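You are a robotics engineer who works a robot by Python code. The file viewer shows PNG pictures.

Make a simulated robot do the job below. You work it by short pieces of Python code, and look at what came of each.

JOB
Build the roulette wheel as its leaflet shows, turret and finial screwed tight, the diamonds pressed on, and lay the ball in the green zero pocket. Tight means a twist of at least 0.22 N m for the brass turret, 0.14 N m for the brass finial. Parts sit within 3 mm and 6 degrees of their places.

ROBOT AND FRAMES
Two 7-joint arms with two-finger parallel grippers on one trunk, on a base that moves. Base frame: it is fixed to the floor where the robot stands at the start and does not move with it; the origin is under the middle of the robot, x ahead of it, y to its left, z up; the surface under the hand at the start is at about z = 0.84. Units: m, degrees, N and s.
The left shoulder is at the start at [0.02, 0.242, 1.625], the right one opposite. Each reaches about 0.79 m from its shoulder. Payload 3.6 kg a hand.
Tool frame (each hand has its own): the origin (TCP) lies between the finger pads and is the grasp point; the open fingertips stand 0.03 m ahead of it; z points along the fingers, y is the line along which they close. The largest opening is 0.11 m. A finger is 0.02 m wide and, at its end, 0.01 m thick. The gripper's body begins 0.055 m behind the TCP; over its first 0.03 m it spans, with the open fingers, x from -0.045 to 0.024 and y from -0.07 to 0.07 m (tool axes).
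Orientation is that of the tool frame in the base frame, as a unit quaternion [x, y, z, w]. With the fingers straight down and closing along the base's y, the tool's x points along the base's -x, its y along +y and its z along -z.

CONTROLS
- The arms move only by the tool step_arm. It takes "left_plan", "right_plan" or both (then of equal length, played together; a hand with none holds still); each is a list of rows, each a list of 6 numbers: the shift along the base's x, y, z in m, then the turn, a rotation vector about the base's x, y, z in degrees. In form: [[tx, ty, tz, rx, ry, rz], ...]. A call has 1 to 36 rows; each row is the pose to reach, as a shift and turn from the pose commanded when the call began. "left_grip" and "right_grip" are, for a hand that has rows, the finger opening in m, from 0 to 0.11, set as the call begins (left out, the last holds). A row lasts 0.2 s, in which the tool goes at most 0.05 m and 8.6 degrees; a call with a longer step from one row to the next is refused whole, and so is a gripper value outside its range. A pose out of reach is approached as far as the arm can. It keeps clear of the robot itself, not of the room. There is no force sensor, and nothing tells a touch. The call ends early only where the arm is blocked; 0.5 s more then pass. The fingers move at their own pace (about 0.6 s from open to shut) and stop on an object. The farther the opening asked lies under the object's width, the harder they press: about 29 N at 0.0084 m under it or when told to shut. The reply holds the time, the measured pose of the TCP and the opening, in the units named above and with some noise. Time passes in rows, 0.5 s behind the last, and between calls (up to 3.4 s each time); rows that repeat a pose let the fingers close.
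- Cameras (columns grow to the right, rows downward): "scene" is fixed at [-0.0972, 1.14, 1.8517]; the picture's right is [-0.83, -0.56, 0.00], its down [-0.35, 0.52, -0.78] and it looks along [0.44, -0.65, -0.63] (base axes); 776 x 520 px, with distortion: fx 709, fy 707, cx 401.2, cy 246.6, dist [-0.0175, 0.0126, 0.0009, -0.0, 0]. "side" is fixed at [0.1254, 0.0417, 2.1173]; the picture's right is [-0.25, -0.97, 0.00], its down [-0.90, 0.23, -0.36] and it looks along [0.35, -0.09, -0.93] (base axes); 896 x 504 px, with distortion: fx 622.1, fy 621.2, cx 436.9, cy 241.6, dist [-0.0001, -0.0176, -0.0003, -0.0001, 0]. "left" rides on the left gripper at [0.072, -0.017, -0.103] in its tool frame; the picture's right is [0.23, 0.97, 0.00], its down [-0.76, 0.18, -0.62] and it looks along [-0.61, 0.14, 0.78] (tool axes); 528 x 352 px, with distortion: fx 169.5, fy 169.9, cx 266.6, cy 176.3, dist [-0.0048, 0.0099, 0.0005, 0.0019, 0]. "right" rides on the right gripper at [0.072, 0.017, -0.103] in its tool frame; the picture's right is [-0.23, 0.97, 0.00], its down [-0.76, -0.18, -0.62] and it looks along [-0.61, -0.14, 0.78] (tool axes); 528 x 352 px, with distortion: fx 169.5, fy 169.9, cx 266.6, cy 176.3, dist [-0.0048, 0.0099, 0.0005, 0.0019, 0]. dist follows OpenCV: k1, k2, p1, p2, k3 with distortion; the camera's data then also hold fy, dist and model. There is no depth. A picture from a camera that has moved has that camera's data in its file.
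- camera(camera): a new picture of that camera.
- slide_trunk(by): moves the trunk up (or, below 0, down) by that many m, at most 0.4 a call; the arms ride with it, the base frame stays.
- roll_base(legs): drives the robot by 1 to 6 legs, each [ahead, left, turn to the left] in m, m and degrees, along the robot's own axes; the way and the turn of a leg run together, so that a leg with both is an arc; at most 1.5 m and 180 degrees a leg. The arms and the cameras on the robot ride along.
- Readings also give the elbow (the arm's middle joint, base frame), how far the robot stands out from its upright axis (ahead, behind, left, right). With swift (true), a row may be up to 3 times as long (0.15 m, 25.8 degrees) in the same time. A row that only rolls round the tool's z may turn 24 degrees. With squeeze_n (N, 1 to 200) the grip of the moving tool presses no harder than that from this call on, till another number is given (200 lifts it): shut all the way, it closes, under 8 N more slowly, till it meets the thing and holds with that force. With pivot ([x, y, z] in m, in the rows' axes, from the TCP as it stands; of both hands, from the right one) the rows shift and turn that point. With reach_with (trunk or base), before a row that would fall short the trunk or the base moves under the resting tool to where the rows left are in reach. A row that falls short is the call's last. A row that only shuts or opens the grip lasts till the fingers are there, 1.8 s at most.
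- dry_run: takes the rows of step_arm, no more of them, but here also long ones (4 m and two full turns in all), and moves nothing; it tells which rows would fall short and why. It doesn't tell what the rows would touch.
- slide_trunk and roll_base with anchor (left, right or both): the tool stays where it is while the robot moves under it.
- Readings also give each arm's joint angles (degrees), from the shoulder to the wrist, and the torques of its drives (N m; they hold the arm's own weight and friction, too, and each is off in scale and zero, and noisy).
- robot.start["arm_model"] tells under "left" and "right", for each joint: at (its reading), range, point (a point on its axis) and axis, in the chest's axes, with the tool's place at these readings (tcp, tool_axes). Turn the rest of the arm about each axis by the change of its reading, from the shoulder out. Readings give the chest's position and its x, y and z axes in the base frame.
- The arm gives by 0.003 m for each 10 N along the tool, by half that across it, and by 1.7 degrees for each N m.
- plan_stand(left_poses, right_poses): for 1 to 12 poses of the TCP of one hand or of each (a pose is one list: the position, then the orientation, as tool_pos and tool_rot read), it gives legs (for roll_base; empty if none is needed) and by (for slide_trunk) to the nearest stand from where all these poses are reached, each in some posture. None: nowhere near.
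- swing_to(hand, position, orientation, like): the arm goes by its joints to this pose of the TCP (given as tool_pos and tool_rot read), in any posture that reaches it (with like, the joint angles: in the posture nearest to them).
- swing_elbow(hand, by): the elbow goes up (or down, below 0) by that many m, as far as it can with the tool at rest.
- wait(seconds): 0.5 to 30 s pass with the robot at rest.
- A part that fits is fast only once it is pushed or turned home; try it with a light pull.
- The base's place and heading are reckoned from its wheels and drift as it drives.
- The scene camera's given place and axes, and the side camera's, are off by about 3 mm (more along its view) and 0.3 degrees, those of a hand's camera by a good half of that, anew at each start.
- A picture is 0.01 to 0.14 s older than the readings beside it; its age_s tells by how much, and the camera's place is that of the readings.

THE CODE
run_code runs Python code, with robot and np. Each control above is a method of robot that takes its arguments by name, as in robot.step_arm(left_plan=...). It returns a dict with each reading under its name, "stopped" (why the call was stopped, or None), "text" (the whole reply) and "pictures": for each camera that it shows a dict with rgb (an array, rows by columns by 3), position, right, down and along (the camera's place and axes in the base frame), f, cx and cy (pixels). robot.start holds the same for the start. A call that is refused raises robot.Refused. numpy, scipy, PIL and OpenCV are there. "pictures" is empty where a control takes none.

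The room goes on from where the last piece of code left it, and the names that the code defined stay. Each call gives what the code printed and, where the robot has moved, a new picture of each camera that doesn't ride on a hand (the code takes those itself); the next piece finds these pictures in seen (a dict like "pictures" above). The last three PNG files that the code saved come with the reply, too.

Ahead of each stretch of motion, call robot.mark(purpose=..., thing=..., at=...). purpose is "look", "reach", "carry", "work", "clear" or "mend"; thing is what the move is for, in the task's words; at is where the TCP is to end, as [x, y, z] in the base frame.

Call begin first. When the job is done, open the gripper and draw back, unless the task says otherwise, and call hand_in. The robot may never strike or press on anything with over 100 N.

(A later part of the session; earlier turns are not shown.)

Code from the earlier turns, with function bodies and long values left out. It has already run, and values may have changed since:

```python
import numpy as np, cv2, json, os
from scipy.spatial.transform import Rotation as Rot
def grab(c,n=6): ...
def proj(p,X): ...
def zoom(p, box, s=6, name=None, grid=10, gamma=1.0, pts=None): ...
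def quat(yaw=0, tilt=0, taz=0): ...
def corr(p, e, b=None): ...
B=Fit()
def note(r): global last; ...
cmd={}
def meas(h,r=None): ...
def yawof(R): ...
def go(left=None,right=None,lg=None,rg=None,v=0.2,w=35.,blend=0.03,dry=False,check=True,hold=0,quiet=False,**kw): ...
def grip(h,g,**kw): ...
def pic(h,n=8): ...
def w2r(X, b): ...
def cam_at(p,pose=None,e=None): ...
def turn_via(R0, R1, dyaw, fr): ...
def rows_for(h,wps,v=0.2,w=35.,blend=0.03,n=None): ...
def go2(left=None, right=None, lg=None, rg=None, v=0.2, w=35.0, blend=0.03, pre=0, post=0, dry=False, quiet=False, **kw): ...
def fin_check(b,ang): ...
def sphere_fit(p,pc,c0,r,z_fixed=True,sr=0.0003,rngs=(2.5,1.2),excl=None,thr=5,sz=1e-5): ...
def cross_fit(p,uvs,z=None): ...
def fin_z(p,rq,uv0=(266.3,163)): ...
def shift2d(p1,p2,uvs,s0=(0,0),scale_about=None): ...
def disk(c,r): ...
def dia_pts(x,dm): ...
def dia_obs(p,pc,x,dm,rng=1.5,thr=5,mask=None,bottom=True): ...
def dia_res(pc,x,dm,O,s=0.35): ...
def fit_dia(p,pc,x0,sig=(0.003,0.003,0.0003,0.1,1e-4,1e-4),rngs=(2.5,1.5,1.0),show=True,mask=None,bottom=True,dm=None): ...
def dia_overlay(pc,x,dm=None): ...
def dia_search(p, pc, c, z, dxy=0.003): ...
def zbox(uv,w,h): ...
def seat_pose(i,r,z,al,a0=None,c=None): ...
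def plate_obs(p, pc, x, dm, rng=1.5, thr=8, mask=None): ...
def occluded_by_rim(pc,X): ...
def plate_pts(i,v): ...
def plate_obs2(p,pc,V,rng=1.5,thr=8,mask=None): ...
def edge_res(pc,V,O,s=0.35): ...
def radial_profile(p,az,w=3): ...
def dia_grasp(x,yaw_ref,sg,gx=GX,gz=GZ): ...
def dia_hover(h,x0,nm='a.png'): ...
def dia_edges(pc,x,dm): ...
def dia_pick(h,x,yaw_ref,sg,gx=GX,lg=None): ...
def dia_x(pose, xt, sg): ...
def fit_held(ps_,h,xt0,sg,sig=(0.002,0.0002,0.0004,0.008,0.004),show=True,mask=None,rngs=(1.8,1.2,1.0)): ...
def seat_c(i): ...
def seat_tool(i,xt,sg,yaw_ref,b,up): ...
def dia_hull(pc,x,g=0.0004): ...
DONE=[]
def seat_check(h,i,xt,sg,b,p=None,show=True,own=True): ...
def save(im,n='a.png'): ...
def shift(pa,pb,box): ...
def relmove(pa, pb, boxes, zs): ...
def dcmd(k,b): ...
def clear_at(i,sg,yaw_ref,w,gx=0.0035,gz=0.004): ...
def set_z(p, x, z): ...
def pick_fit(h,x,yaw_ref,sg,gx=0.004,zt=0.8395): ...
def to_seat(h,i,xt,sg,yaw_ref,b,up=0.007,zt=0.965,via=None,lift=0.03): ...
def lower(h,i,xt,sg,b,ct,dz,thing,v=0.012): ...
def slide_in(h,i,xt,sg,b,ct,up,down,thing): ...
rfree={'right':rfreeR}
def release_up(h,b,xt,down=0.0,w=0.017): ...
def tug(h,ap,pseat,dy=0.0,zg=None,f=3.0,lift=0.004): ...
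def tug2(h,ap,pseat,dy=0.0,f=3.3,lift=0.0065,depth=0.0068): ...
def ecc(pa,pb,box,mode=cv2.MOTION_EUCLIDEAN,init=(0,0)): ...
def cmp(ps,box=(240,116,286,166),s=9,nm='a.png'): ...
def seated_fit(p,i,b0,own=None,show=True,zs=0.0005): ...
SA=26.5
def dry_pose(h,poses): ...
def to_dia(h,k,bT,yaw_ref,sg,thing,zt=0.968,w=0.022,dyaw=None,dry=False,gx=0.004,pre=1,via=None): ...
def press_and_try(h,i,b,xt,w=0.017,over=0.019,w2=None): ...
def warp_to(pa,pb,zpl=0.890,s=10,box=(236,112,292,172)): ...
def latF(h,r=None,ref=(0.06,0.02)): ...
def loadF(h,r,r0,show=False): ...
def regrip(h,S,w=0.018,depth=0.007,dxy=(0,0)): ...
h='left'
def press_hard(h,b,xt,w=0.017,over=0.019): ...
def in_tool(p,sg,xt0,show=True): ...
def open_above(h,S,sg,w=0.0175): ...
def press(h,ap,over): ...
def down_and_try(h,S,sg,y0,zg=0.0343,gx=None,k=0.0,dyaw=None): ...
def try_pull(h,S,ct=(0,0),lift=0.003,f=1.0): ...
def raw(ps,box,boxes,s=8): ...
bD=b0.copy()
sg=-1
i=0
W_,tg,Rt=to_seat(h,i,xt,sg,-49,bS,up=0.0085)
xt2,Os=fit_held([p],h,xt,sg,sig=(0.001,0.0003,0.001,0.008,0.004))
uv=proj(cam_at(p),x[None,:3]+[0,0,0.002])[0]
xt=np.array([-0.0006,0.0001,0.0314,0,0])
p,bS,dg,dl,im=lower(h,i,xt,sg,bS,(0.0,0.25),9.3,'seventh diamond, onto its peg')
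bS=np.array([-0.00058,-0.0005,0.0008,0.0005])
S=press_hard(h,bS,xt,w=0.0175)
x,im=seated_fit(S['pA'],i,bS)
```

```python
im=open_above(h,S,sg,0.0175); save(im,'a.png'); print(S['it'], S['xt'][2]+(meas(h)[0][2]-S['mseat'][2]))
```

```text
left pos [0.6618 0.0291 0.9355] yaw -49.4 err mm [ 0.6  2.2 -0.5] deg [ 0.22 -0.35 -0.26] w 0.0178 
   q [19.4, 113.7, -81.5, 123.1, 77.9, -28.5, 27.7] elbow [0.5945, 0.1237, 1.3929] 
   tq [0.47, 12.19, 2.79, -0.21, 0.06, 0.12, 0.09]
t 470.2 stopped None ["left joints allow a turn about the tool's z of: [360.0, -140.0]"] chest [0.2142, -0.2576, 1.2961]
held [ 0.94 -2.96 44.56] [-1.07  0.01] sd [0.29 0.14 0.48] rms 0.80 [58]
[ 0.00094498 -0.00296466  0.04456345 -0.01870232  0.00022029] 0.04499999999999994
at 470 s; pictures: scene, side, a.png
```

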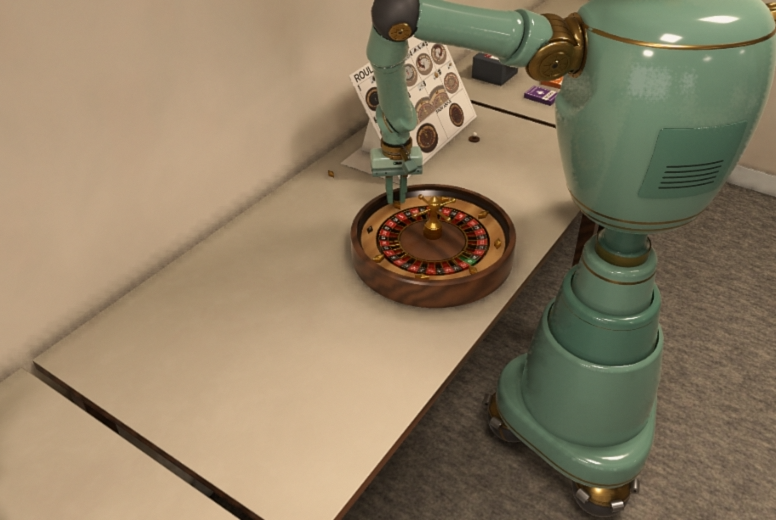

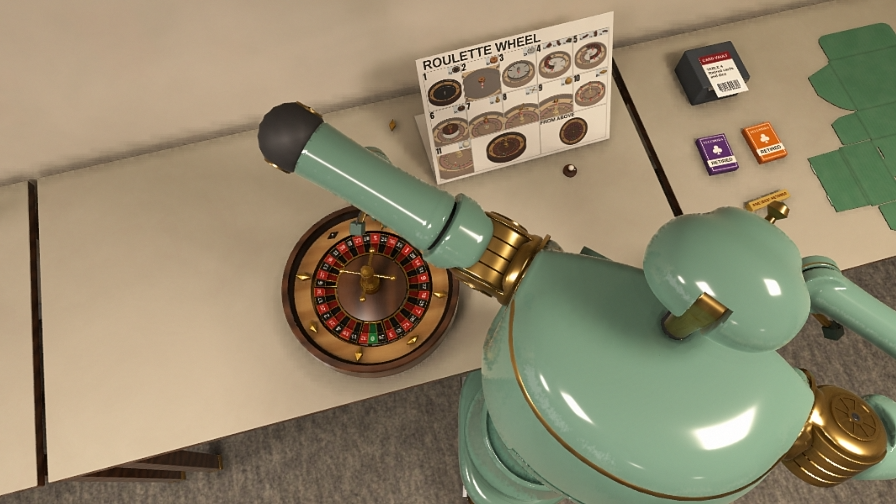

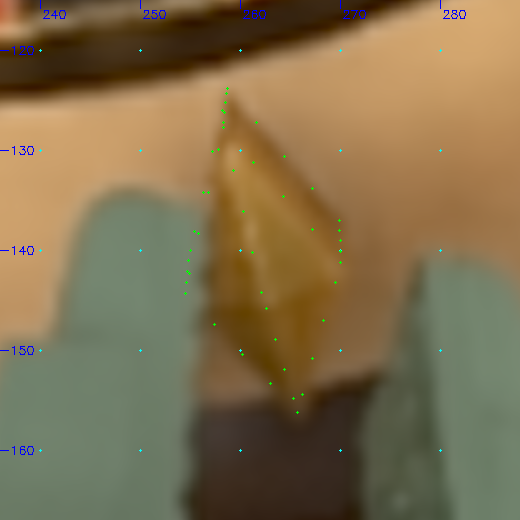

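```python
S['it'][1]=-0.0027; S['it'][0]=-0.0003
im=down_and_try(h,S,sg,-0.0002,dyaw=0); save(im,'a.png')
```

```text
left pos [0.6616 0.0269 0.9258] yaw -49.4 err mm [1.6 1.  0.1] deg [ 0.22 -0.35 -0.26] w 0.0178 
   q [19.7, 111.8, -82.3, 122.3, 75.1, -28.6, 30.1] elbow [0.6015, 0.122, 1.3838] 
   tq [0.69, 11.43, 2.74, -0.02, -0.03, 0.01, 0.16]
t 471.4 stopped None ["left joints allow a turn about the tool's z of: [360.0, -140.0]"] chest [0.2141, -0.2578, 1.2961]
open [-0.6  0.5  3.3]
held [ 2.16 -2.11 34.16] [-1.47 -0.02] sd [0.29 0.14 0.47] rms 0.86 [58]
at 471 s; pictures: scene, side, a.png
```

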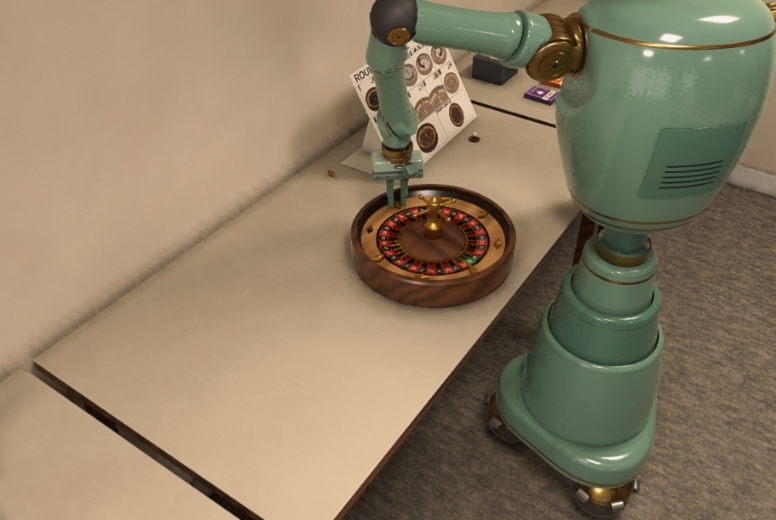

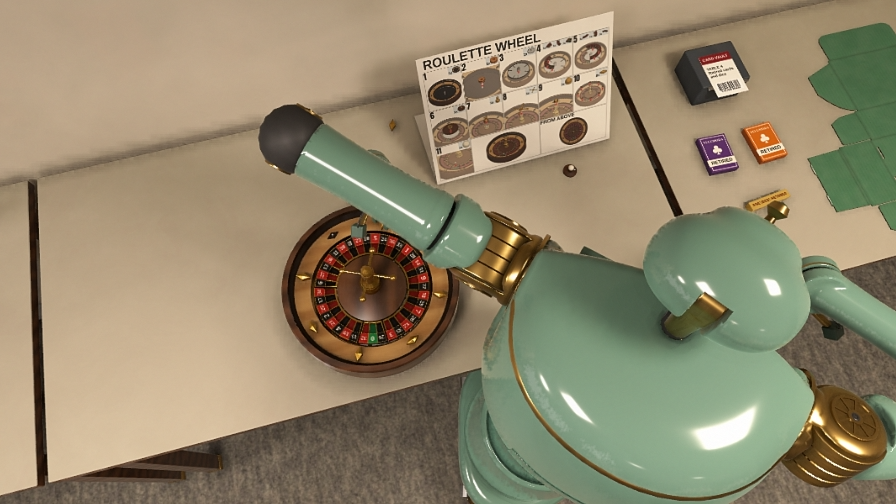

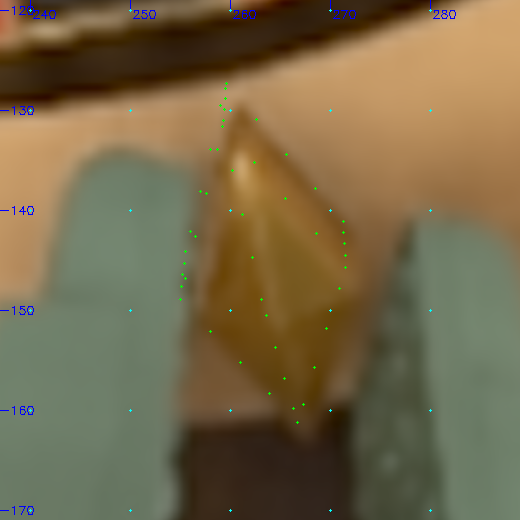

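```python
p=S['p0']; xt_,Os=fit_held([p],h,np.array([-0.0012,0.0,0.0353,0,0]),sg,sig=(0.001,0.001,0.0004,0.01,0.003),rngs=(1.0,1.0))
x=dia_x(p['cmd'],xt_,sg); uv=proj(cam_at(p),x[None,:3]+[0,0,0.005])[0]
save(zoom(p,zbox(uv,26,26),10,grid=10,gamma=0.65,pts=dia_overlay(cam_at(p),x)[::2]),'a.png')
```

```text
held [-1.3  -0.26 35.53] [0.7  0.04] sd [0.29 0.19 0.38] rms 0.76 [43]
at 471 s; pictures: a.png
```

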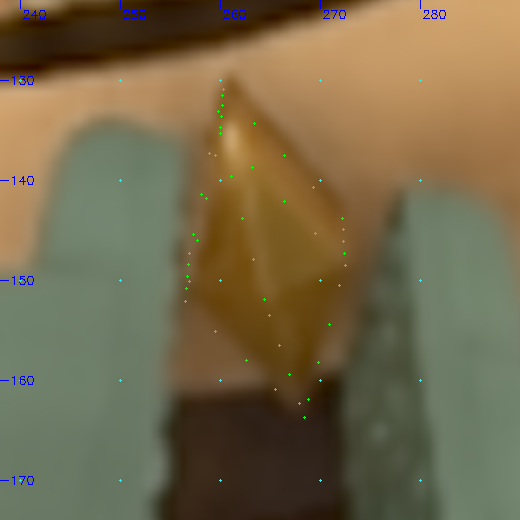

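```python
try_pull(h,S,lift=0.0025)
raw([S['p0'],S['pa'],S['pb']],(245,115,290,170),[('dia',(259,131,270,150)),('ring',(225,95,290,122))])
```

```text
closed [-1.3  0.6  4.2] 0.0134
left pos [0.6616 0.0279 0.927 ] yaw -48.9 err mm [ 1.7  2.1 -1.2] deg [ 0.43 -0.7   0.21] w 0.0132 
   q [19.9, 112.0, -82.3, 122.7, 74.2, -29.2, 31.8] elbow [0.6014, 0.1239, 1.3824] 
   tq [0.9, 12.96, 3.2, -0.47, -0.02, 0.17, 0.13]
t 473.4 stopped None ["left joints allow a turn about the tool's z of: [360.0, -140.0]"] chest [0.214, -0.2578, 1.2961]
lifted [-1.4  0.4 -0.7]
[('dia', [0.45, 0.05]), ('ring', [0.55, -0.15])]
[('dia', [-0.08, -0.87]), ('ring', [-0.05, -0.82])]
at 473 s; pictures: scene, side, a.png
```

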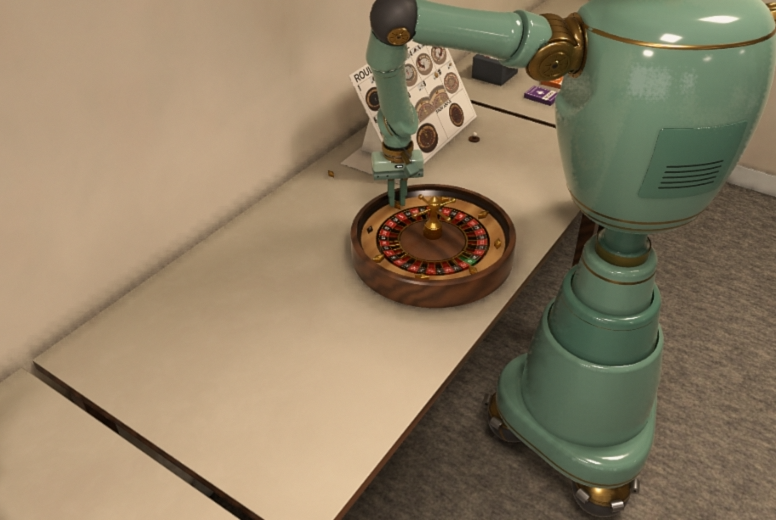

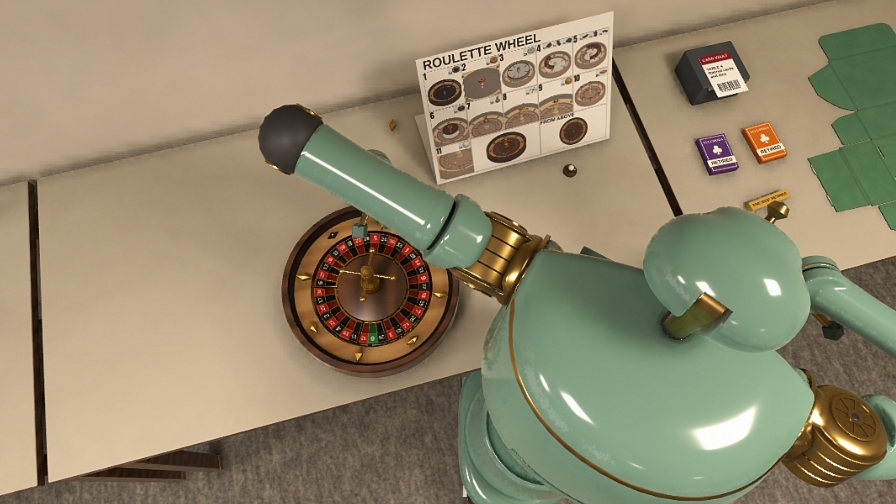

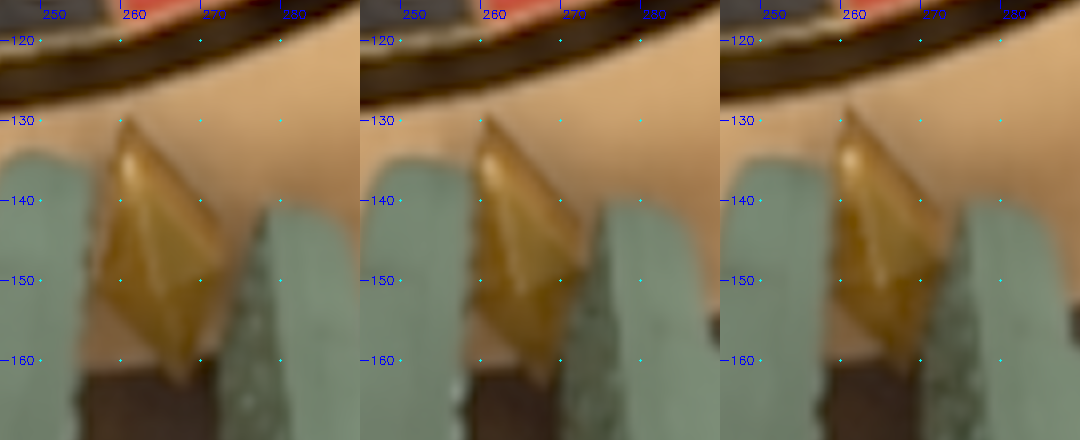

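```python
DONE.append(0)
ps=grab('scene',6) if False else None
```

```text
at 473 s; pictures: none, as the robot has not moved
```

```python
pS=grab('scene',8); pSc=corr(pS,B.v['scene']); pSi=grab('side',8); pSic=corr(pSi,B.v['side'])
P,R=meas(h)
def boxpts(P,R,xr,yr,zr,n=8):
    out=[]
    for z in zr:
        for t in np.linspace(0,1,n):
            x=xr[0]+(xr[1]-xr[0])*t; y=yr[0]+(yr[1]-yr[0])*t
            out+=[[x,yr[0],z],[x,yr[1],z],[xr[0],y,z],[xr[1],y,z]]
    return P+R.apply(np.array(out))
Vb=boxpts(P,R,(-0.045,0.024),(-0.07,0.07),(-0.055,-0.085))
wall=np.array([[1.0,y,0.8395] for y in np.arange(-0.1,0.5,0.02)])
le=np.linspace([0.746,-0.116,0.844],[0.893,-0.110,1.107],20)
a=zoom(pSc,(300,90,450,220),7,grid=20,gamma=0.7,pts=np.vstack([proj(pSc,Vb),proj(pSc,wall),proj(pSc,le)])); save(a,'a.png')
b_=zoom(pSic,(340,40,470,200),6,grid=20,gamma=0.7,pts=np.vstack([proj(pSic,wall),proj(pSic,le)])); save(b_,'b.png')
```

```text
at 473 s; pictures: a.png, b.png
```

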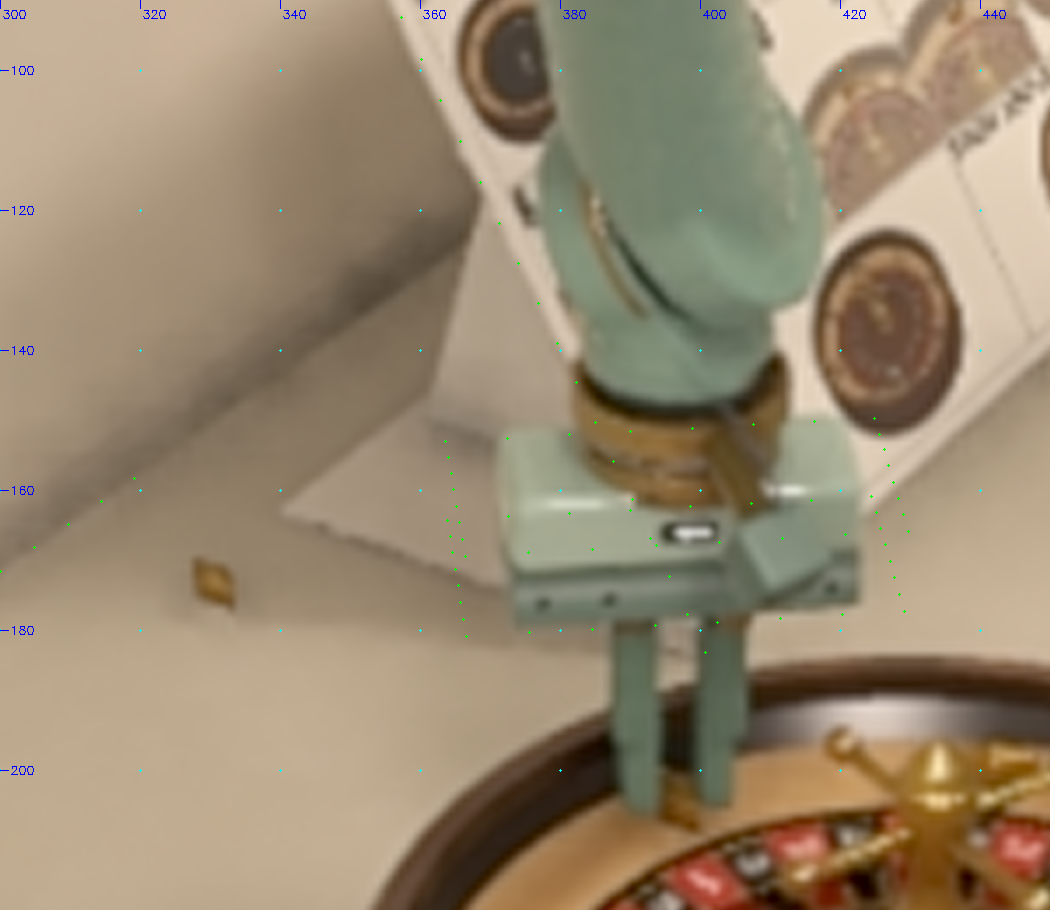

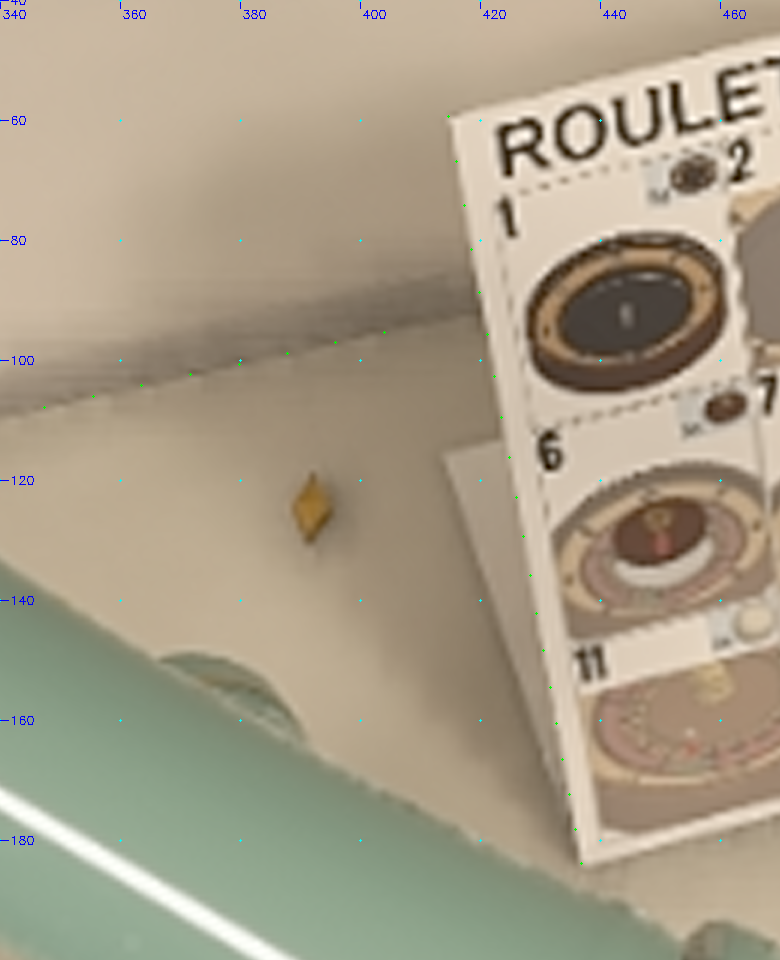

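```python
LEAN=12
def ql(y): return quat(y,LEAN,y)
X4=(ql(0).inv()*quat(0)).as_rotvec()[1]; print(np.degrees(X4),yawof(ql(-38)))
XT1=np.array([0.005,0.0,0.034,0,X4])
def grasp_lean(x,yaw_ref=-38):
    y=np.degrees(x[3])+sg*SA; y+=180*round((yaw_ref-y)/180); R=ql(y); return np.array(x[:3])-R.apply(XT1[:3]),R
x1=dcmd('d1s',bD); g,Rg=grasp_lean(x1); print(x1,g,yawof(Rg), dia_x((g,Rg),XT1,sg))
p0,R0=cmd[h]; dy=yawof(Rg)-yawof(R0); hv=g+[0,0,0.018]
W1=[(p0+[0,0,0.016],R0),(np.r_[p0[:2]+[0.008,0.001],0.968],turn_via(R0,Rg,dy,0.05)),(np.array([0.77,0.025,0.968]),turn_via(R0,Rg,dy,0.5)),(np.array([0.895,-0.01,0.93]),Rg),(hv+[0,0,0.014],Rg),(hv,Rg)]
rows=rows_for(h,W1,0.18,35,0.02)
# obstacles
t=np.linspace(0,1,40); LF=np.array([[0.746+0.147*a,-0.116+0.006*a-dd,0.844+0.263*a] for a in t for dd in np.arange(0,0.15,0.01)])
PR=np.array([[x,-0.135-dd,z] for z in np.arange(0.84,1.1,0.01) for x in np.arange(0.746+(z-0.844)*0.559,0.905,0.01) for dd in(0,0.03)])
def hand_pts(P,R):
    V=[boxpts(P,R,(-0.045,0.024),(-0.058,0.058),(-0.055,-0.085,-0.11),10),boxpts(P,R,(-0.01,0.01),(-0.025,0.025),(0.03,0,-0.03),4)]
    a=np.linspace(0,2*np.pi,24); V+=[P+R.apply(np.c_[0.06*np.cos(a),0.06*np.sin(a),a*0+z]) for z in np.arange(-0.15,-0.3,-0.02)]
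    return np.vstack(V)
from scipy.spatial import cKDTree
TL,TP=cKDTree(LF),cKDTree(PR)
def clear_rows(rows,p0,R0):
    for r in rows:
        P=p0+r[:3]; R=Rot.from_rotvec(np.radians(r[3:]))*R0; V=hand_pts(P,R)
        print(P.round(3),'leaflet %.3f prop %.3f maxx %.3f'%(TL.query(V)[0].min(),TP.query(V)[0].min(),V[:,0].max()))
clear_rows(rows+[[*(g-p0),*rows[-1][3:]]],p0,R0)
go(**{h:W1+[(g,Rg)]},v=0.18,w=35,blend=0.02,dry=True)
```

```text
12.000000000000002 -38.0
[ 9.25327682e-01 -5.41013163e-02  8.39503217e-01  2.94352652e+00
 -1.81567040e-07  3.18261211e-07] [ 0.92360765 -0.05276479  0.87379979] -37.8483532985035 [ 0.92532768 -0.05410132  0.83950322 -0.19806613  0.          0.        ]
[0.661 0.026 0.944] leaflet 0.162 prop 0.178 maxx 0.734
[0.677 0.027 0.966] leaflet 0.162 prop 0.177 maxx 0.749
[0.709 0.026 0.968] leaflet 0.144 prop 0.159 maxx 0.780
[0.742 0.025 0.968] leaflet 0.123 prop 0.137 maxx 0.812
[0.775 0.023 0.966] leaflet 0.099 prop 0.115 maxx 0.843
[0.806 0.015 0.957] leaflet 0.072 prop 0.092 maxx 0.873
[0.837 0.006 0.948] leaflet 0.052 prop 0.075 maxx 0.902
[ 0.868 -0.002  0.938] leaflet 0.046 prop 0.066 maxx 0.931
[ 0.896 -0.015  0.928] leaflet 0.041 prop 0.054 maxx 0.957
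[ 0.914 -0.039  0.914] leaflet 0.034 prop 0.031 maxx 0.976
[ 0.923 -0.052  0.902] leaflet 0.024 prop 0.022 maxx 0.984
[ 0.924 -0.053  0.892] leaflet 0.024 prop 0.022 maxx 0.985
[ 0.924 -0.053  0.874] leaflet 0.025 prop 0.020 maxx 0.985
dry: 12 every row is in reach
at 473 s; pictures: scene, side
```

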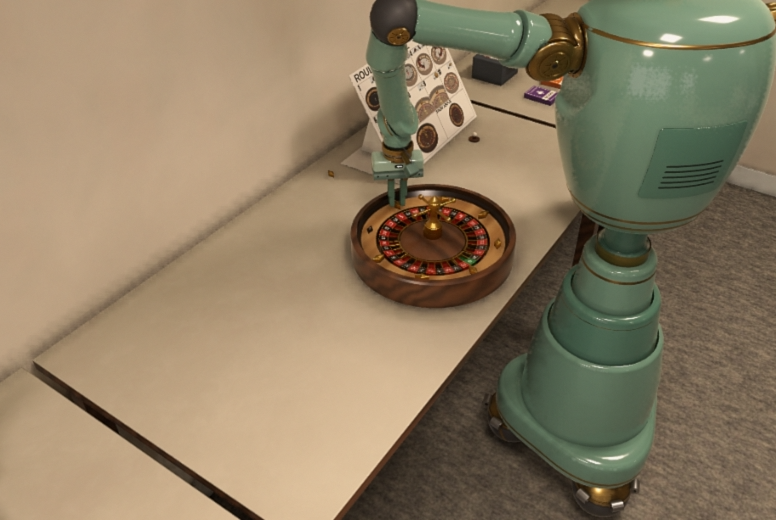

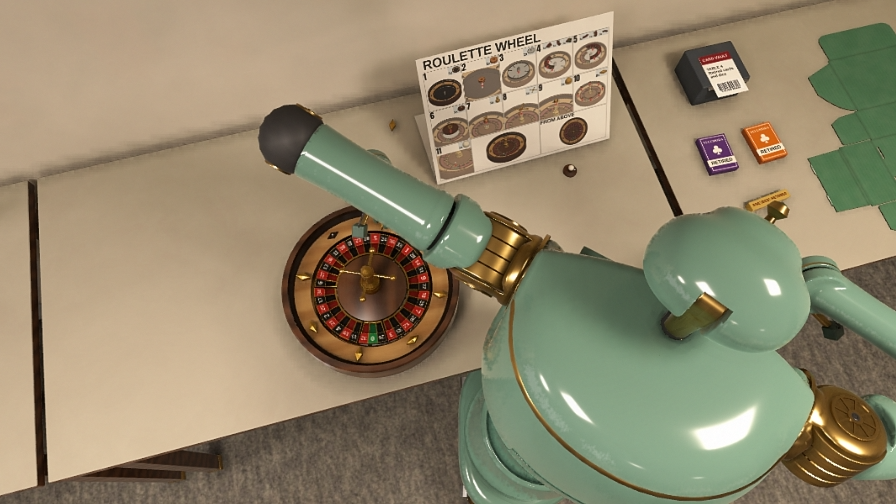

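```python
robot.mark(purpose='reach',thing='eighth diamond',at=g.round(4).tolist())
go2(**{h:W1,'lg':0.022},v=0.16,w=35,blend=0.02,squeeze_n=200,pre=1)
pD,xL2,im=dia_hover(h,x1); print((xL2-x1)[:3]*1000,np.degrees(xL2[3]-x1[3]),xL2); save(im,'a.png'); save(pD['rgb'],'b.png')
```

```text
left pos [ 0.9258 -0.0525  0.8912] yaw -37.8 err mm [ 2.2  0.3 -0.6] deg [ 0.49 -0.3   0.02] w 0.0222 
   q [32.7, 75.5, -55.1, 61.9, 108.1, -58.3, 3.5] elbow [0.6553, 0.0628, 1.2154] 
   tq [6.07, 13.43, 5.34, -0.59, -0.08, 0.31, 0.19]
t 476.9 stopped None ["left joints allow a turn about the tool's z of: [170.0, -170.0]"] chest [0.2142, -0.2578, 1.2963]
dia [ 0.9188 -0.0529  0.8394] ang 162.4 tilt [-0. -0.] sd [0.38 0.19 0.58] [0.4 0.  0. ] rms 0.94 71
[-6.49606107  1.20168114 -0.12055446] -6.231017146291185 [ 9.18831621e-01 -5.28996352e-02  8.39382662e-01  2.83477476e+00
 -3.53467369e-06 -5.99761977e-07]
at 477 s; pictures: scene, side, a.png, b.png
```

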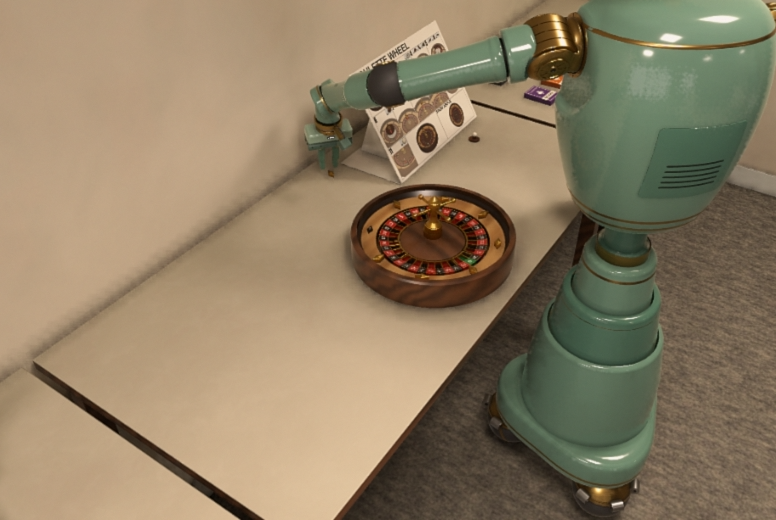

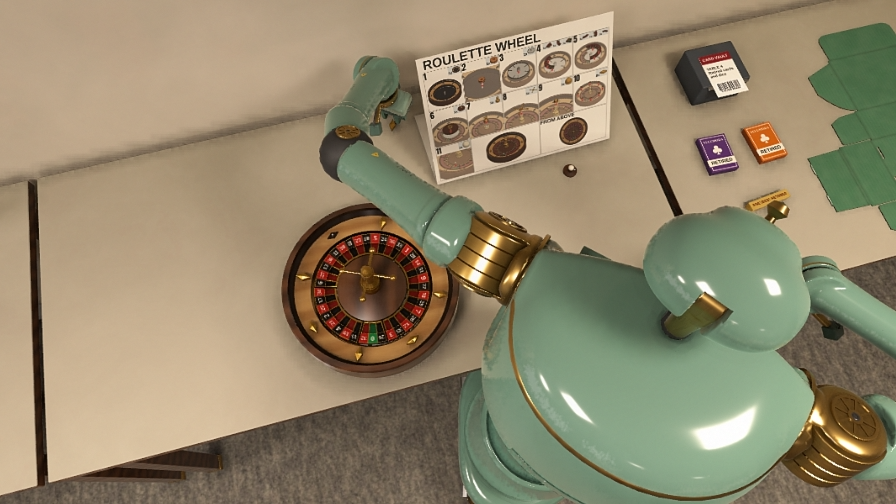

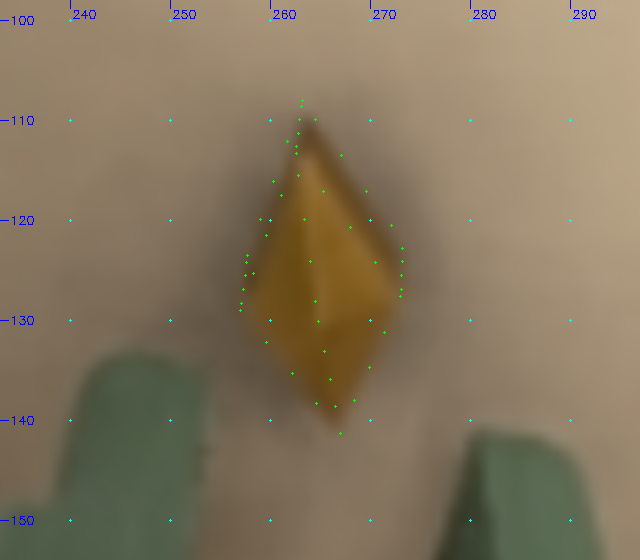

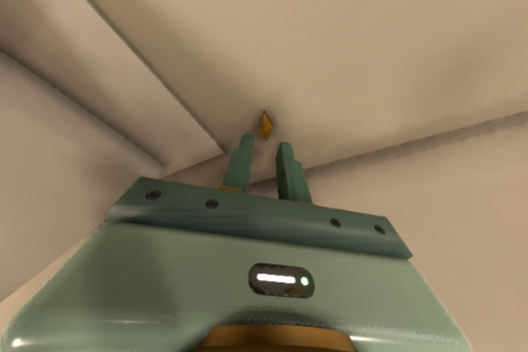

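```python
xL3=set_z(pD,xL2,0.8399); g,Rg=grasp_lean(xL3); g=g+Rg.apply([0,0.0004,0]); print(g,yawof(Rg))
p0,R0=cmd[h]
W_=[(np.r_[g[:2],p0[2]-0.005],Rg),(g,Rg)]
clear_rows(rows_for(h,W_,0.04,35,0.003),p0,R0)
go(**{h:W_},v=0.04,blend=0.003,hold=1)
p=pic(h,12); zt=p['tool'][0][2]-0.8395; print('tool above table',zt)
it,im=in_tool(p,sg,np.array([0.005,0,(zt-0.005*0.208)/0.978,0,X4])); save(im,'a.png')
```

```text
[ 0.91725385 -0.05092987  0.87419658] -44.07937044479468
[ 0.921 -0.052  0.89 ] leaflet 0.025 prop 0.020 maxx 0.984
[ 0.918 -0.051  0.886] leaflet 0.028 prop 0.020 maxx 0.981
[ 0.917 -0.051  0.88 ] leaflet 0.029 prop 0.020 maxx 0.981
[ 0.917 -0.051  0.876] leaflet 0.029 prop 0.020 maxx 0.981
[ 0.917 -0.051  0.874] leaflet 0.030 prop 0.020 maxx 0.981
left pos [ 0.9181 -0.0492  0.8739] yaw -44.0 err mm [ 0.8  1.7 -0.3] deg [ 0.5  -0.34  0.09] w 0.0222 
   q [30.2, 74.1, -54.5, 60.0, 109.8, -56.2, -5.9] elbow [0.6548, 0.0598, 1.2059] 
   tq [6.51, 13.1, 5.44, -0.8, 0.01, 0.27, 0.18]
t 478.2 stopped None ["left joints allow a turn about the tool's z of: [160.0, -180.0]"] chest [0.2142, -0.2578, 1.2963]
tool above table 0.034399999999999986
held [ 2.64 -0.41 34.54] [-1.65 11.97] sd [0.28 0.12 0.46] rms 0.87 [70]
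at 478 s; pictures: scene, side, a.png
```

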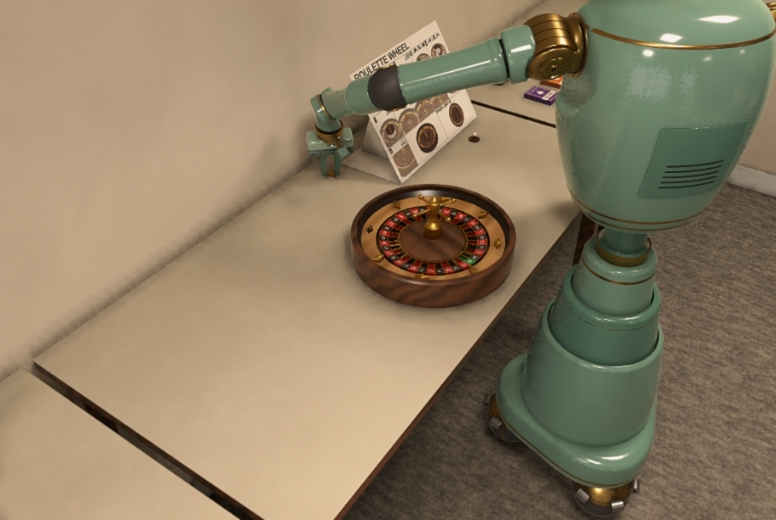

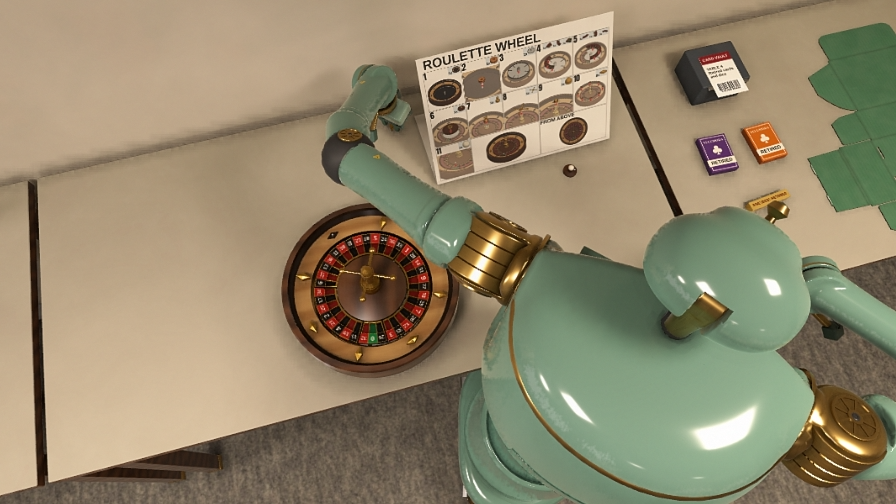

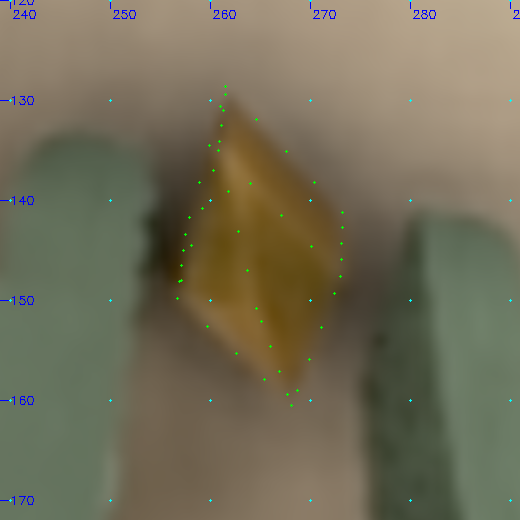

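```python
grip(h,0.0,squeeze_n=200)
pP=pic(h,12); zt=pP['tool'][0][2]-0.8395
xt,Os=fit_held([pP],h,[it[0],0.0,0.0345,0,X4],sg,sig=(0.001,0.0002,0.0004,0.008,0.006))
x=dia_x(pP['cmd'],xt,sg); uv=proj(cam_at(pP),x[None,:3]+[0,0,0.005])[0]
save(zoom(pP,zbox(uv,26,26),10,grid=10,gamma=0.65,pts=dia_overlay(cam_at(pP),x)[::2]),'a.png')
i=1
def seat_tool_l(i,xt,yaw_ref,b,up):
    c,ps_=seat_c(i); y=np.degrees(ps_-b[3]-xt[3])+sg*SA; y+=180*round((yaw_ref-y)/180); R=quat(y,np.degrees(xt[4]),y)
    return w2r(c+[0,0,up],b)-R.apply(xt[:3]),R
tg,Rt=seat_tool_l(i,xt,-94,bS,0.0085); p0,R0=cmd[h]; dy=yawof(Rt)-yawof(R0); print(tg,yawof(Rt),dy)
W2=[(p0+[-0.002,0.002,0.02],R0),(np.array([0.89,0.0,0.925]),R0),(np.array([0.80,0.085,0.962]),turn_via(R0,Rt,dy,0.55)),(np.r_[tg[:2]+[0.065,-0.012],0.966],turn_via(R0,Rt,dy,0.9)),(np.r_[tg[:2],0.967],Rt),(tg+[0,0,0.012],Rt),(tg,Rt)]
clear_rows(rows_for(h,W2,0.16,35,0.015),p0,R0)
r=go(**{h:W2},v=0.16,w=35,blend=0.015,dry=True)
```

```text
left pos [ 0.9188 -0.0499  0.8737] yaw -44.0 err mm [ 1.5  1.  -0.5] deg [ 0.5  -0.34  0.09] w 0.0128 
   q [30.3, 74.1, -54.5, 60.2, 109.7, -56.2, -5.7] elbow [0.6543, 0.0567, 1.2075] 
   tq [5.91, 13.7, 5.07, -0.69, -0.06, 0.29, 0.15]
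t 479.0 stopped None ["left joints allow a turn about the tool's z of: [160.0, -180.0]"] chest [0.2142, -0.2578, 1.2963]
held [ 2.33  0.07 34.52] [-0.06 11.8 ] sd [0.24 0.19 0.39] rms 0.93 [28]
[0.66314228 0.13970116 0.93366457] -93.79894856014887 -49.71957811535415
[ 0.915 -0.049  0.888] leaflet 0.030 prop 0.022 maxx 0.979
[ 0.906 -0.031  0.906] leaflet 0.039 prop 0.040 maxx 0.970
[ 0.894 -0.008  0.92 ] leaflet 0.049 prop 0.063 maxx 0.958
[0.877 0.012 0.93 ] leaflet 0.066 prop 0.084 maxx 0.942
[0.856 0.032 0.939] leaflet 0.084 prop 0.107 maxx 0.922
[0.836 0.051 0.947] leaflet 0.112 prop 0.134 maxx 0.902
[0.815 0.071 0.956] leaflet 0.144 prop 0.164 maxx 0.881
[0.793 0.089 0.962] leaflet 0.173 prop 0.195 maxx 0.858
[0.768 0.104 0.964] leaflet 0.194 prop 0.216 maxx 0.831
[0.743 0.119 0.965] leaflet 0.207 prop 0.230 maxx 0.803
[0.716 0.13  0.966] leaflet 0.220 prop 0.242 maxx 0.775
[0.687 0.135 0.967] leaflet 0.233 prop 0.253 maxx 0.749
[0.665 0.139 0.96 ] leaflet 0.242 prop 0.262 maxx 0.728
[0.663 0.14  0.943] leaflet 0.240 prop 0.259 maxx 0.727
[0.663 0.14  0.934] leaflet 0.238 prop 0.258 maxx 0.727
dry: 15 every row is in reach
at 479 s; pictures: scene, side, a.png
```

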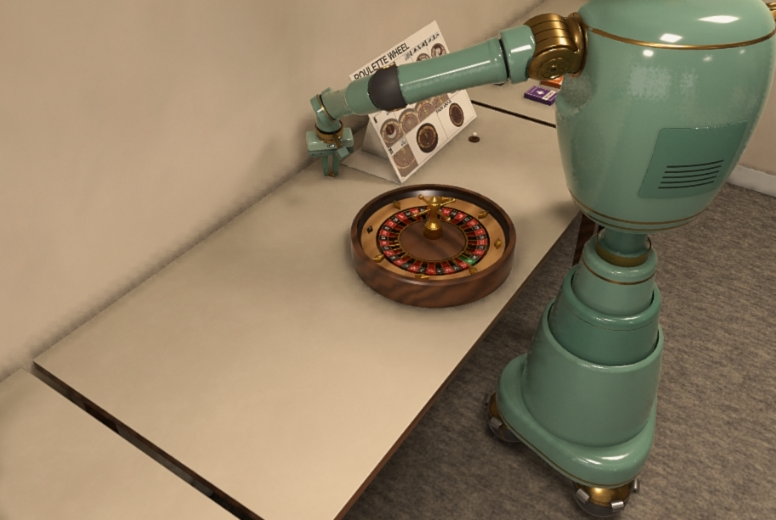

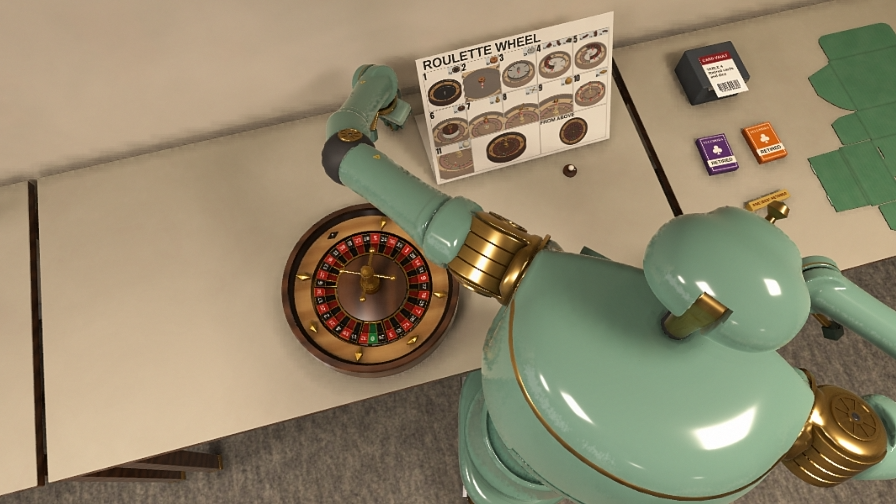

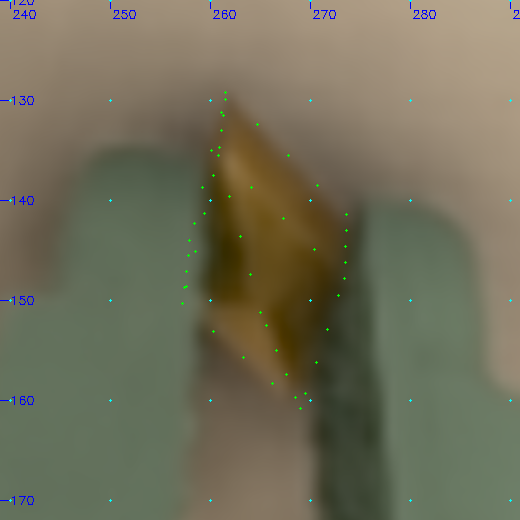

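```python
robot.mark(purpose='carry',thing='eighth diamond, to its seat',at=(tg-[0,0,0.0085]).round(4).tolist())
go(**{h:W2},v=0.14,w=35,blend=0.012,hold=1)
rfree[h]=last
p,bS,dg,dl,im=seat_check(h,i,xt,sg,bS); save(im,'a.png')
xt2,Os=fit_held([p],h,xt,sg,sig=(0.001,0.0003,0.0004,0.008,0.004))
x=dia_x(p['cmd'],xt2,sg); uv=proj(cam_at(p),x[None,:3]+[0,0,0.002])[0]
save(zoom(p,zbox(uv,34,32),10,grid=10,gamma=0.65,pts=dia_overlay(cam_at(p),x)[::2]),'b.png')
```

```text
left pos [0.6651 0.1415 0.9333] yaw -93.5 err mm [ 2.   1.8 -0.4] deg [-0.4  -0.35  0.33] w 0.0128 
   q [54.6, 119.8, -117.6, 100.7, 144.1, -32.8, -99.7] elbow [0.5217, 0.1739, 1.3702] 
   tq [-3.4, 8.72, 3.23, -2.18, -0.05, 0.13, 0.17]
t 482.5 stopped None ["left joints allow a turn about the tool's z of: [100.0, -290.0]"] chest [0.2134, -0.2585, 1.2974]
b [ 1.09  0.21 -0.63  0.87] rotor -177.3 tilt [ 0.2  -0.26] 
  diamond-seat global [1.81 0.87 7.05] local [2.89 1.03] n 13 sd [0.11 0.21] | tool axes: global [-0.47  1.74] local [-0.24  2.82] yaw 0.0
held [ 3.55  0.14 34.51] [-0.3  11.83] sd [0.25 0.18 0.39] rms 0.88 [33]
at 482 s; pictures: scene, side, a.png, b.png
```

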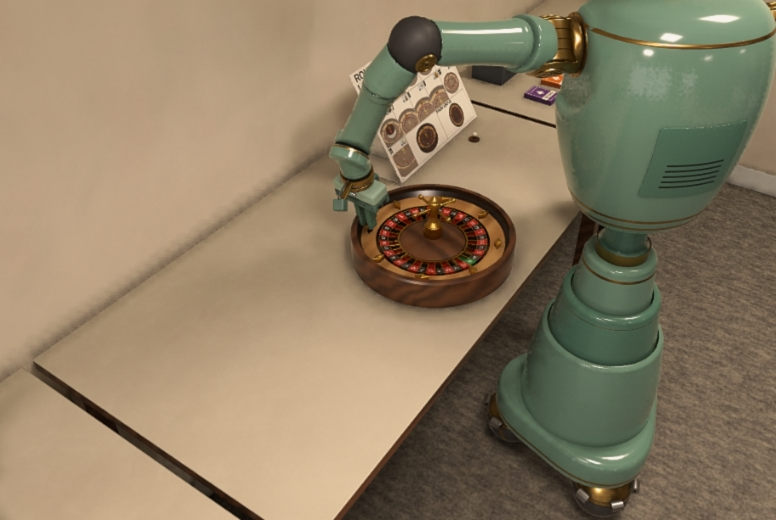

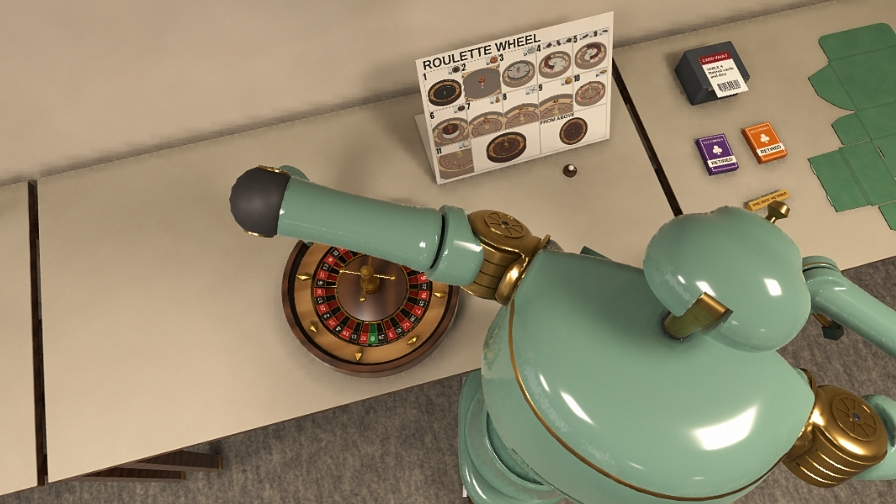

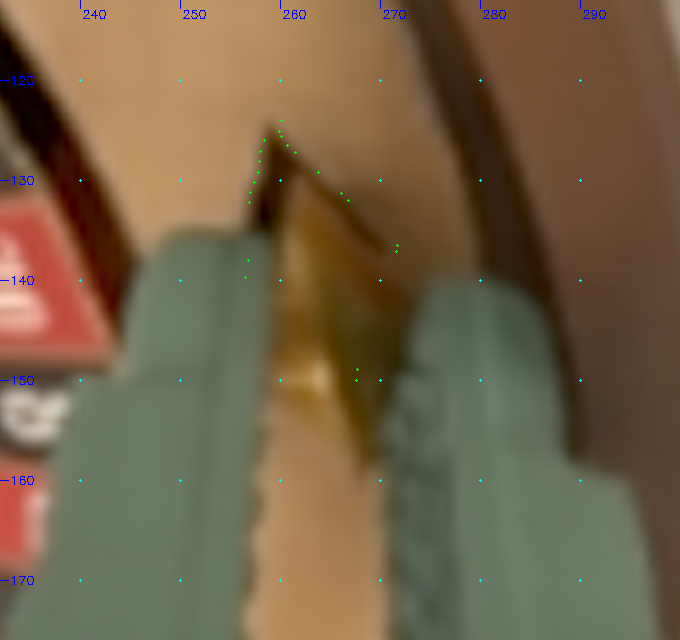

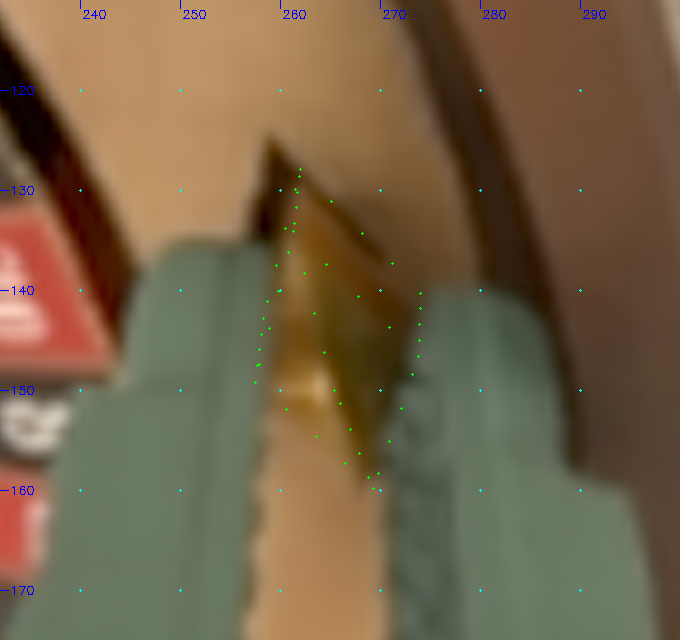

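```python
xt=np.array([0.0026,0.0001,0.0345,0,np.radians(11.9)])
def lower_w(c,dz,thing,v=0.012):
    p0,R0=cmd[h]; c=np.array([c[0],c[1],0])/1000; e=p0+c+[0,0,-dz/1000]; r0=last
    robot.mark(purpose='carry',thing=thing,at=e.round(4).tolist())
    go(**{h:[(p0+c+[0,0,-0.001],R0),(e,R0)]},v=v,blend=0.0005)
    print('err change',((meas(h)[0]-cmd[h][0])-(meas(h,r0)[0]-p0))*1000,'force',loadF(h,last,rfree[h]))
    return seat_check(h,i,xt,sg,bS)
p,bS,dg,dl,im=lower_w((-2.0,-0.9),1.6,'eighth diamond, onto its peg'); save(im,'a.png')
```

```text
left pos [0.6633 0.1399 0.9313] yaw -93.5 err mm [ 2.2  1.1 -0.8] deg [-0.4  -0.35  0.33] w 0.0128 
   q [54.4, 119.8, -117.7, 101.2, 143.7, -32.1, -99.6] elbow [0.5239, 0.1773, 1.3684] 
   tq [-3.63, 8.56, 3.28, -2.19, 0.07, 0.01, 0.16]
t 483.4 stopped None ["left joints allow a turn about the tool's z of: [100.0, -290.0]"] chest [0.2136, -0.2585, 1.2974]
err change [ 0.2 -0.7 -0.4] force [-1.1 -0.5 -1.5]
b [ 2.77 -0.57 -0.96  0.6 ] rotor -176.7 tilt [-0.02 -0.15] 
  diamond-seat global [ 1.49 -0.7   5.1 ] local [ 1.58 -0.25] n 18 sd [0.12 0.16] | tool axes: global [-1.63  1.53] local [-1.18  1.59] yaw 0.1
at 483 s; pictures: scene, side, a.png
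```

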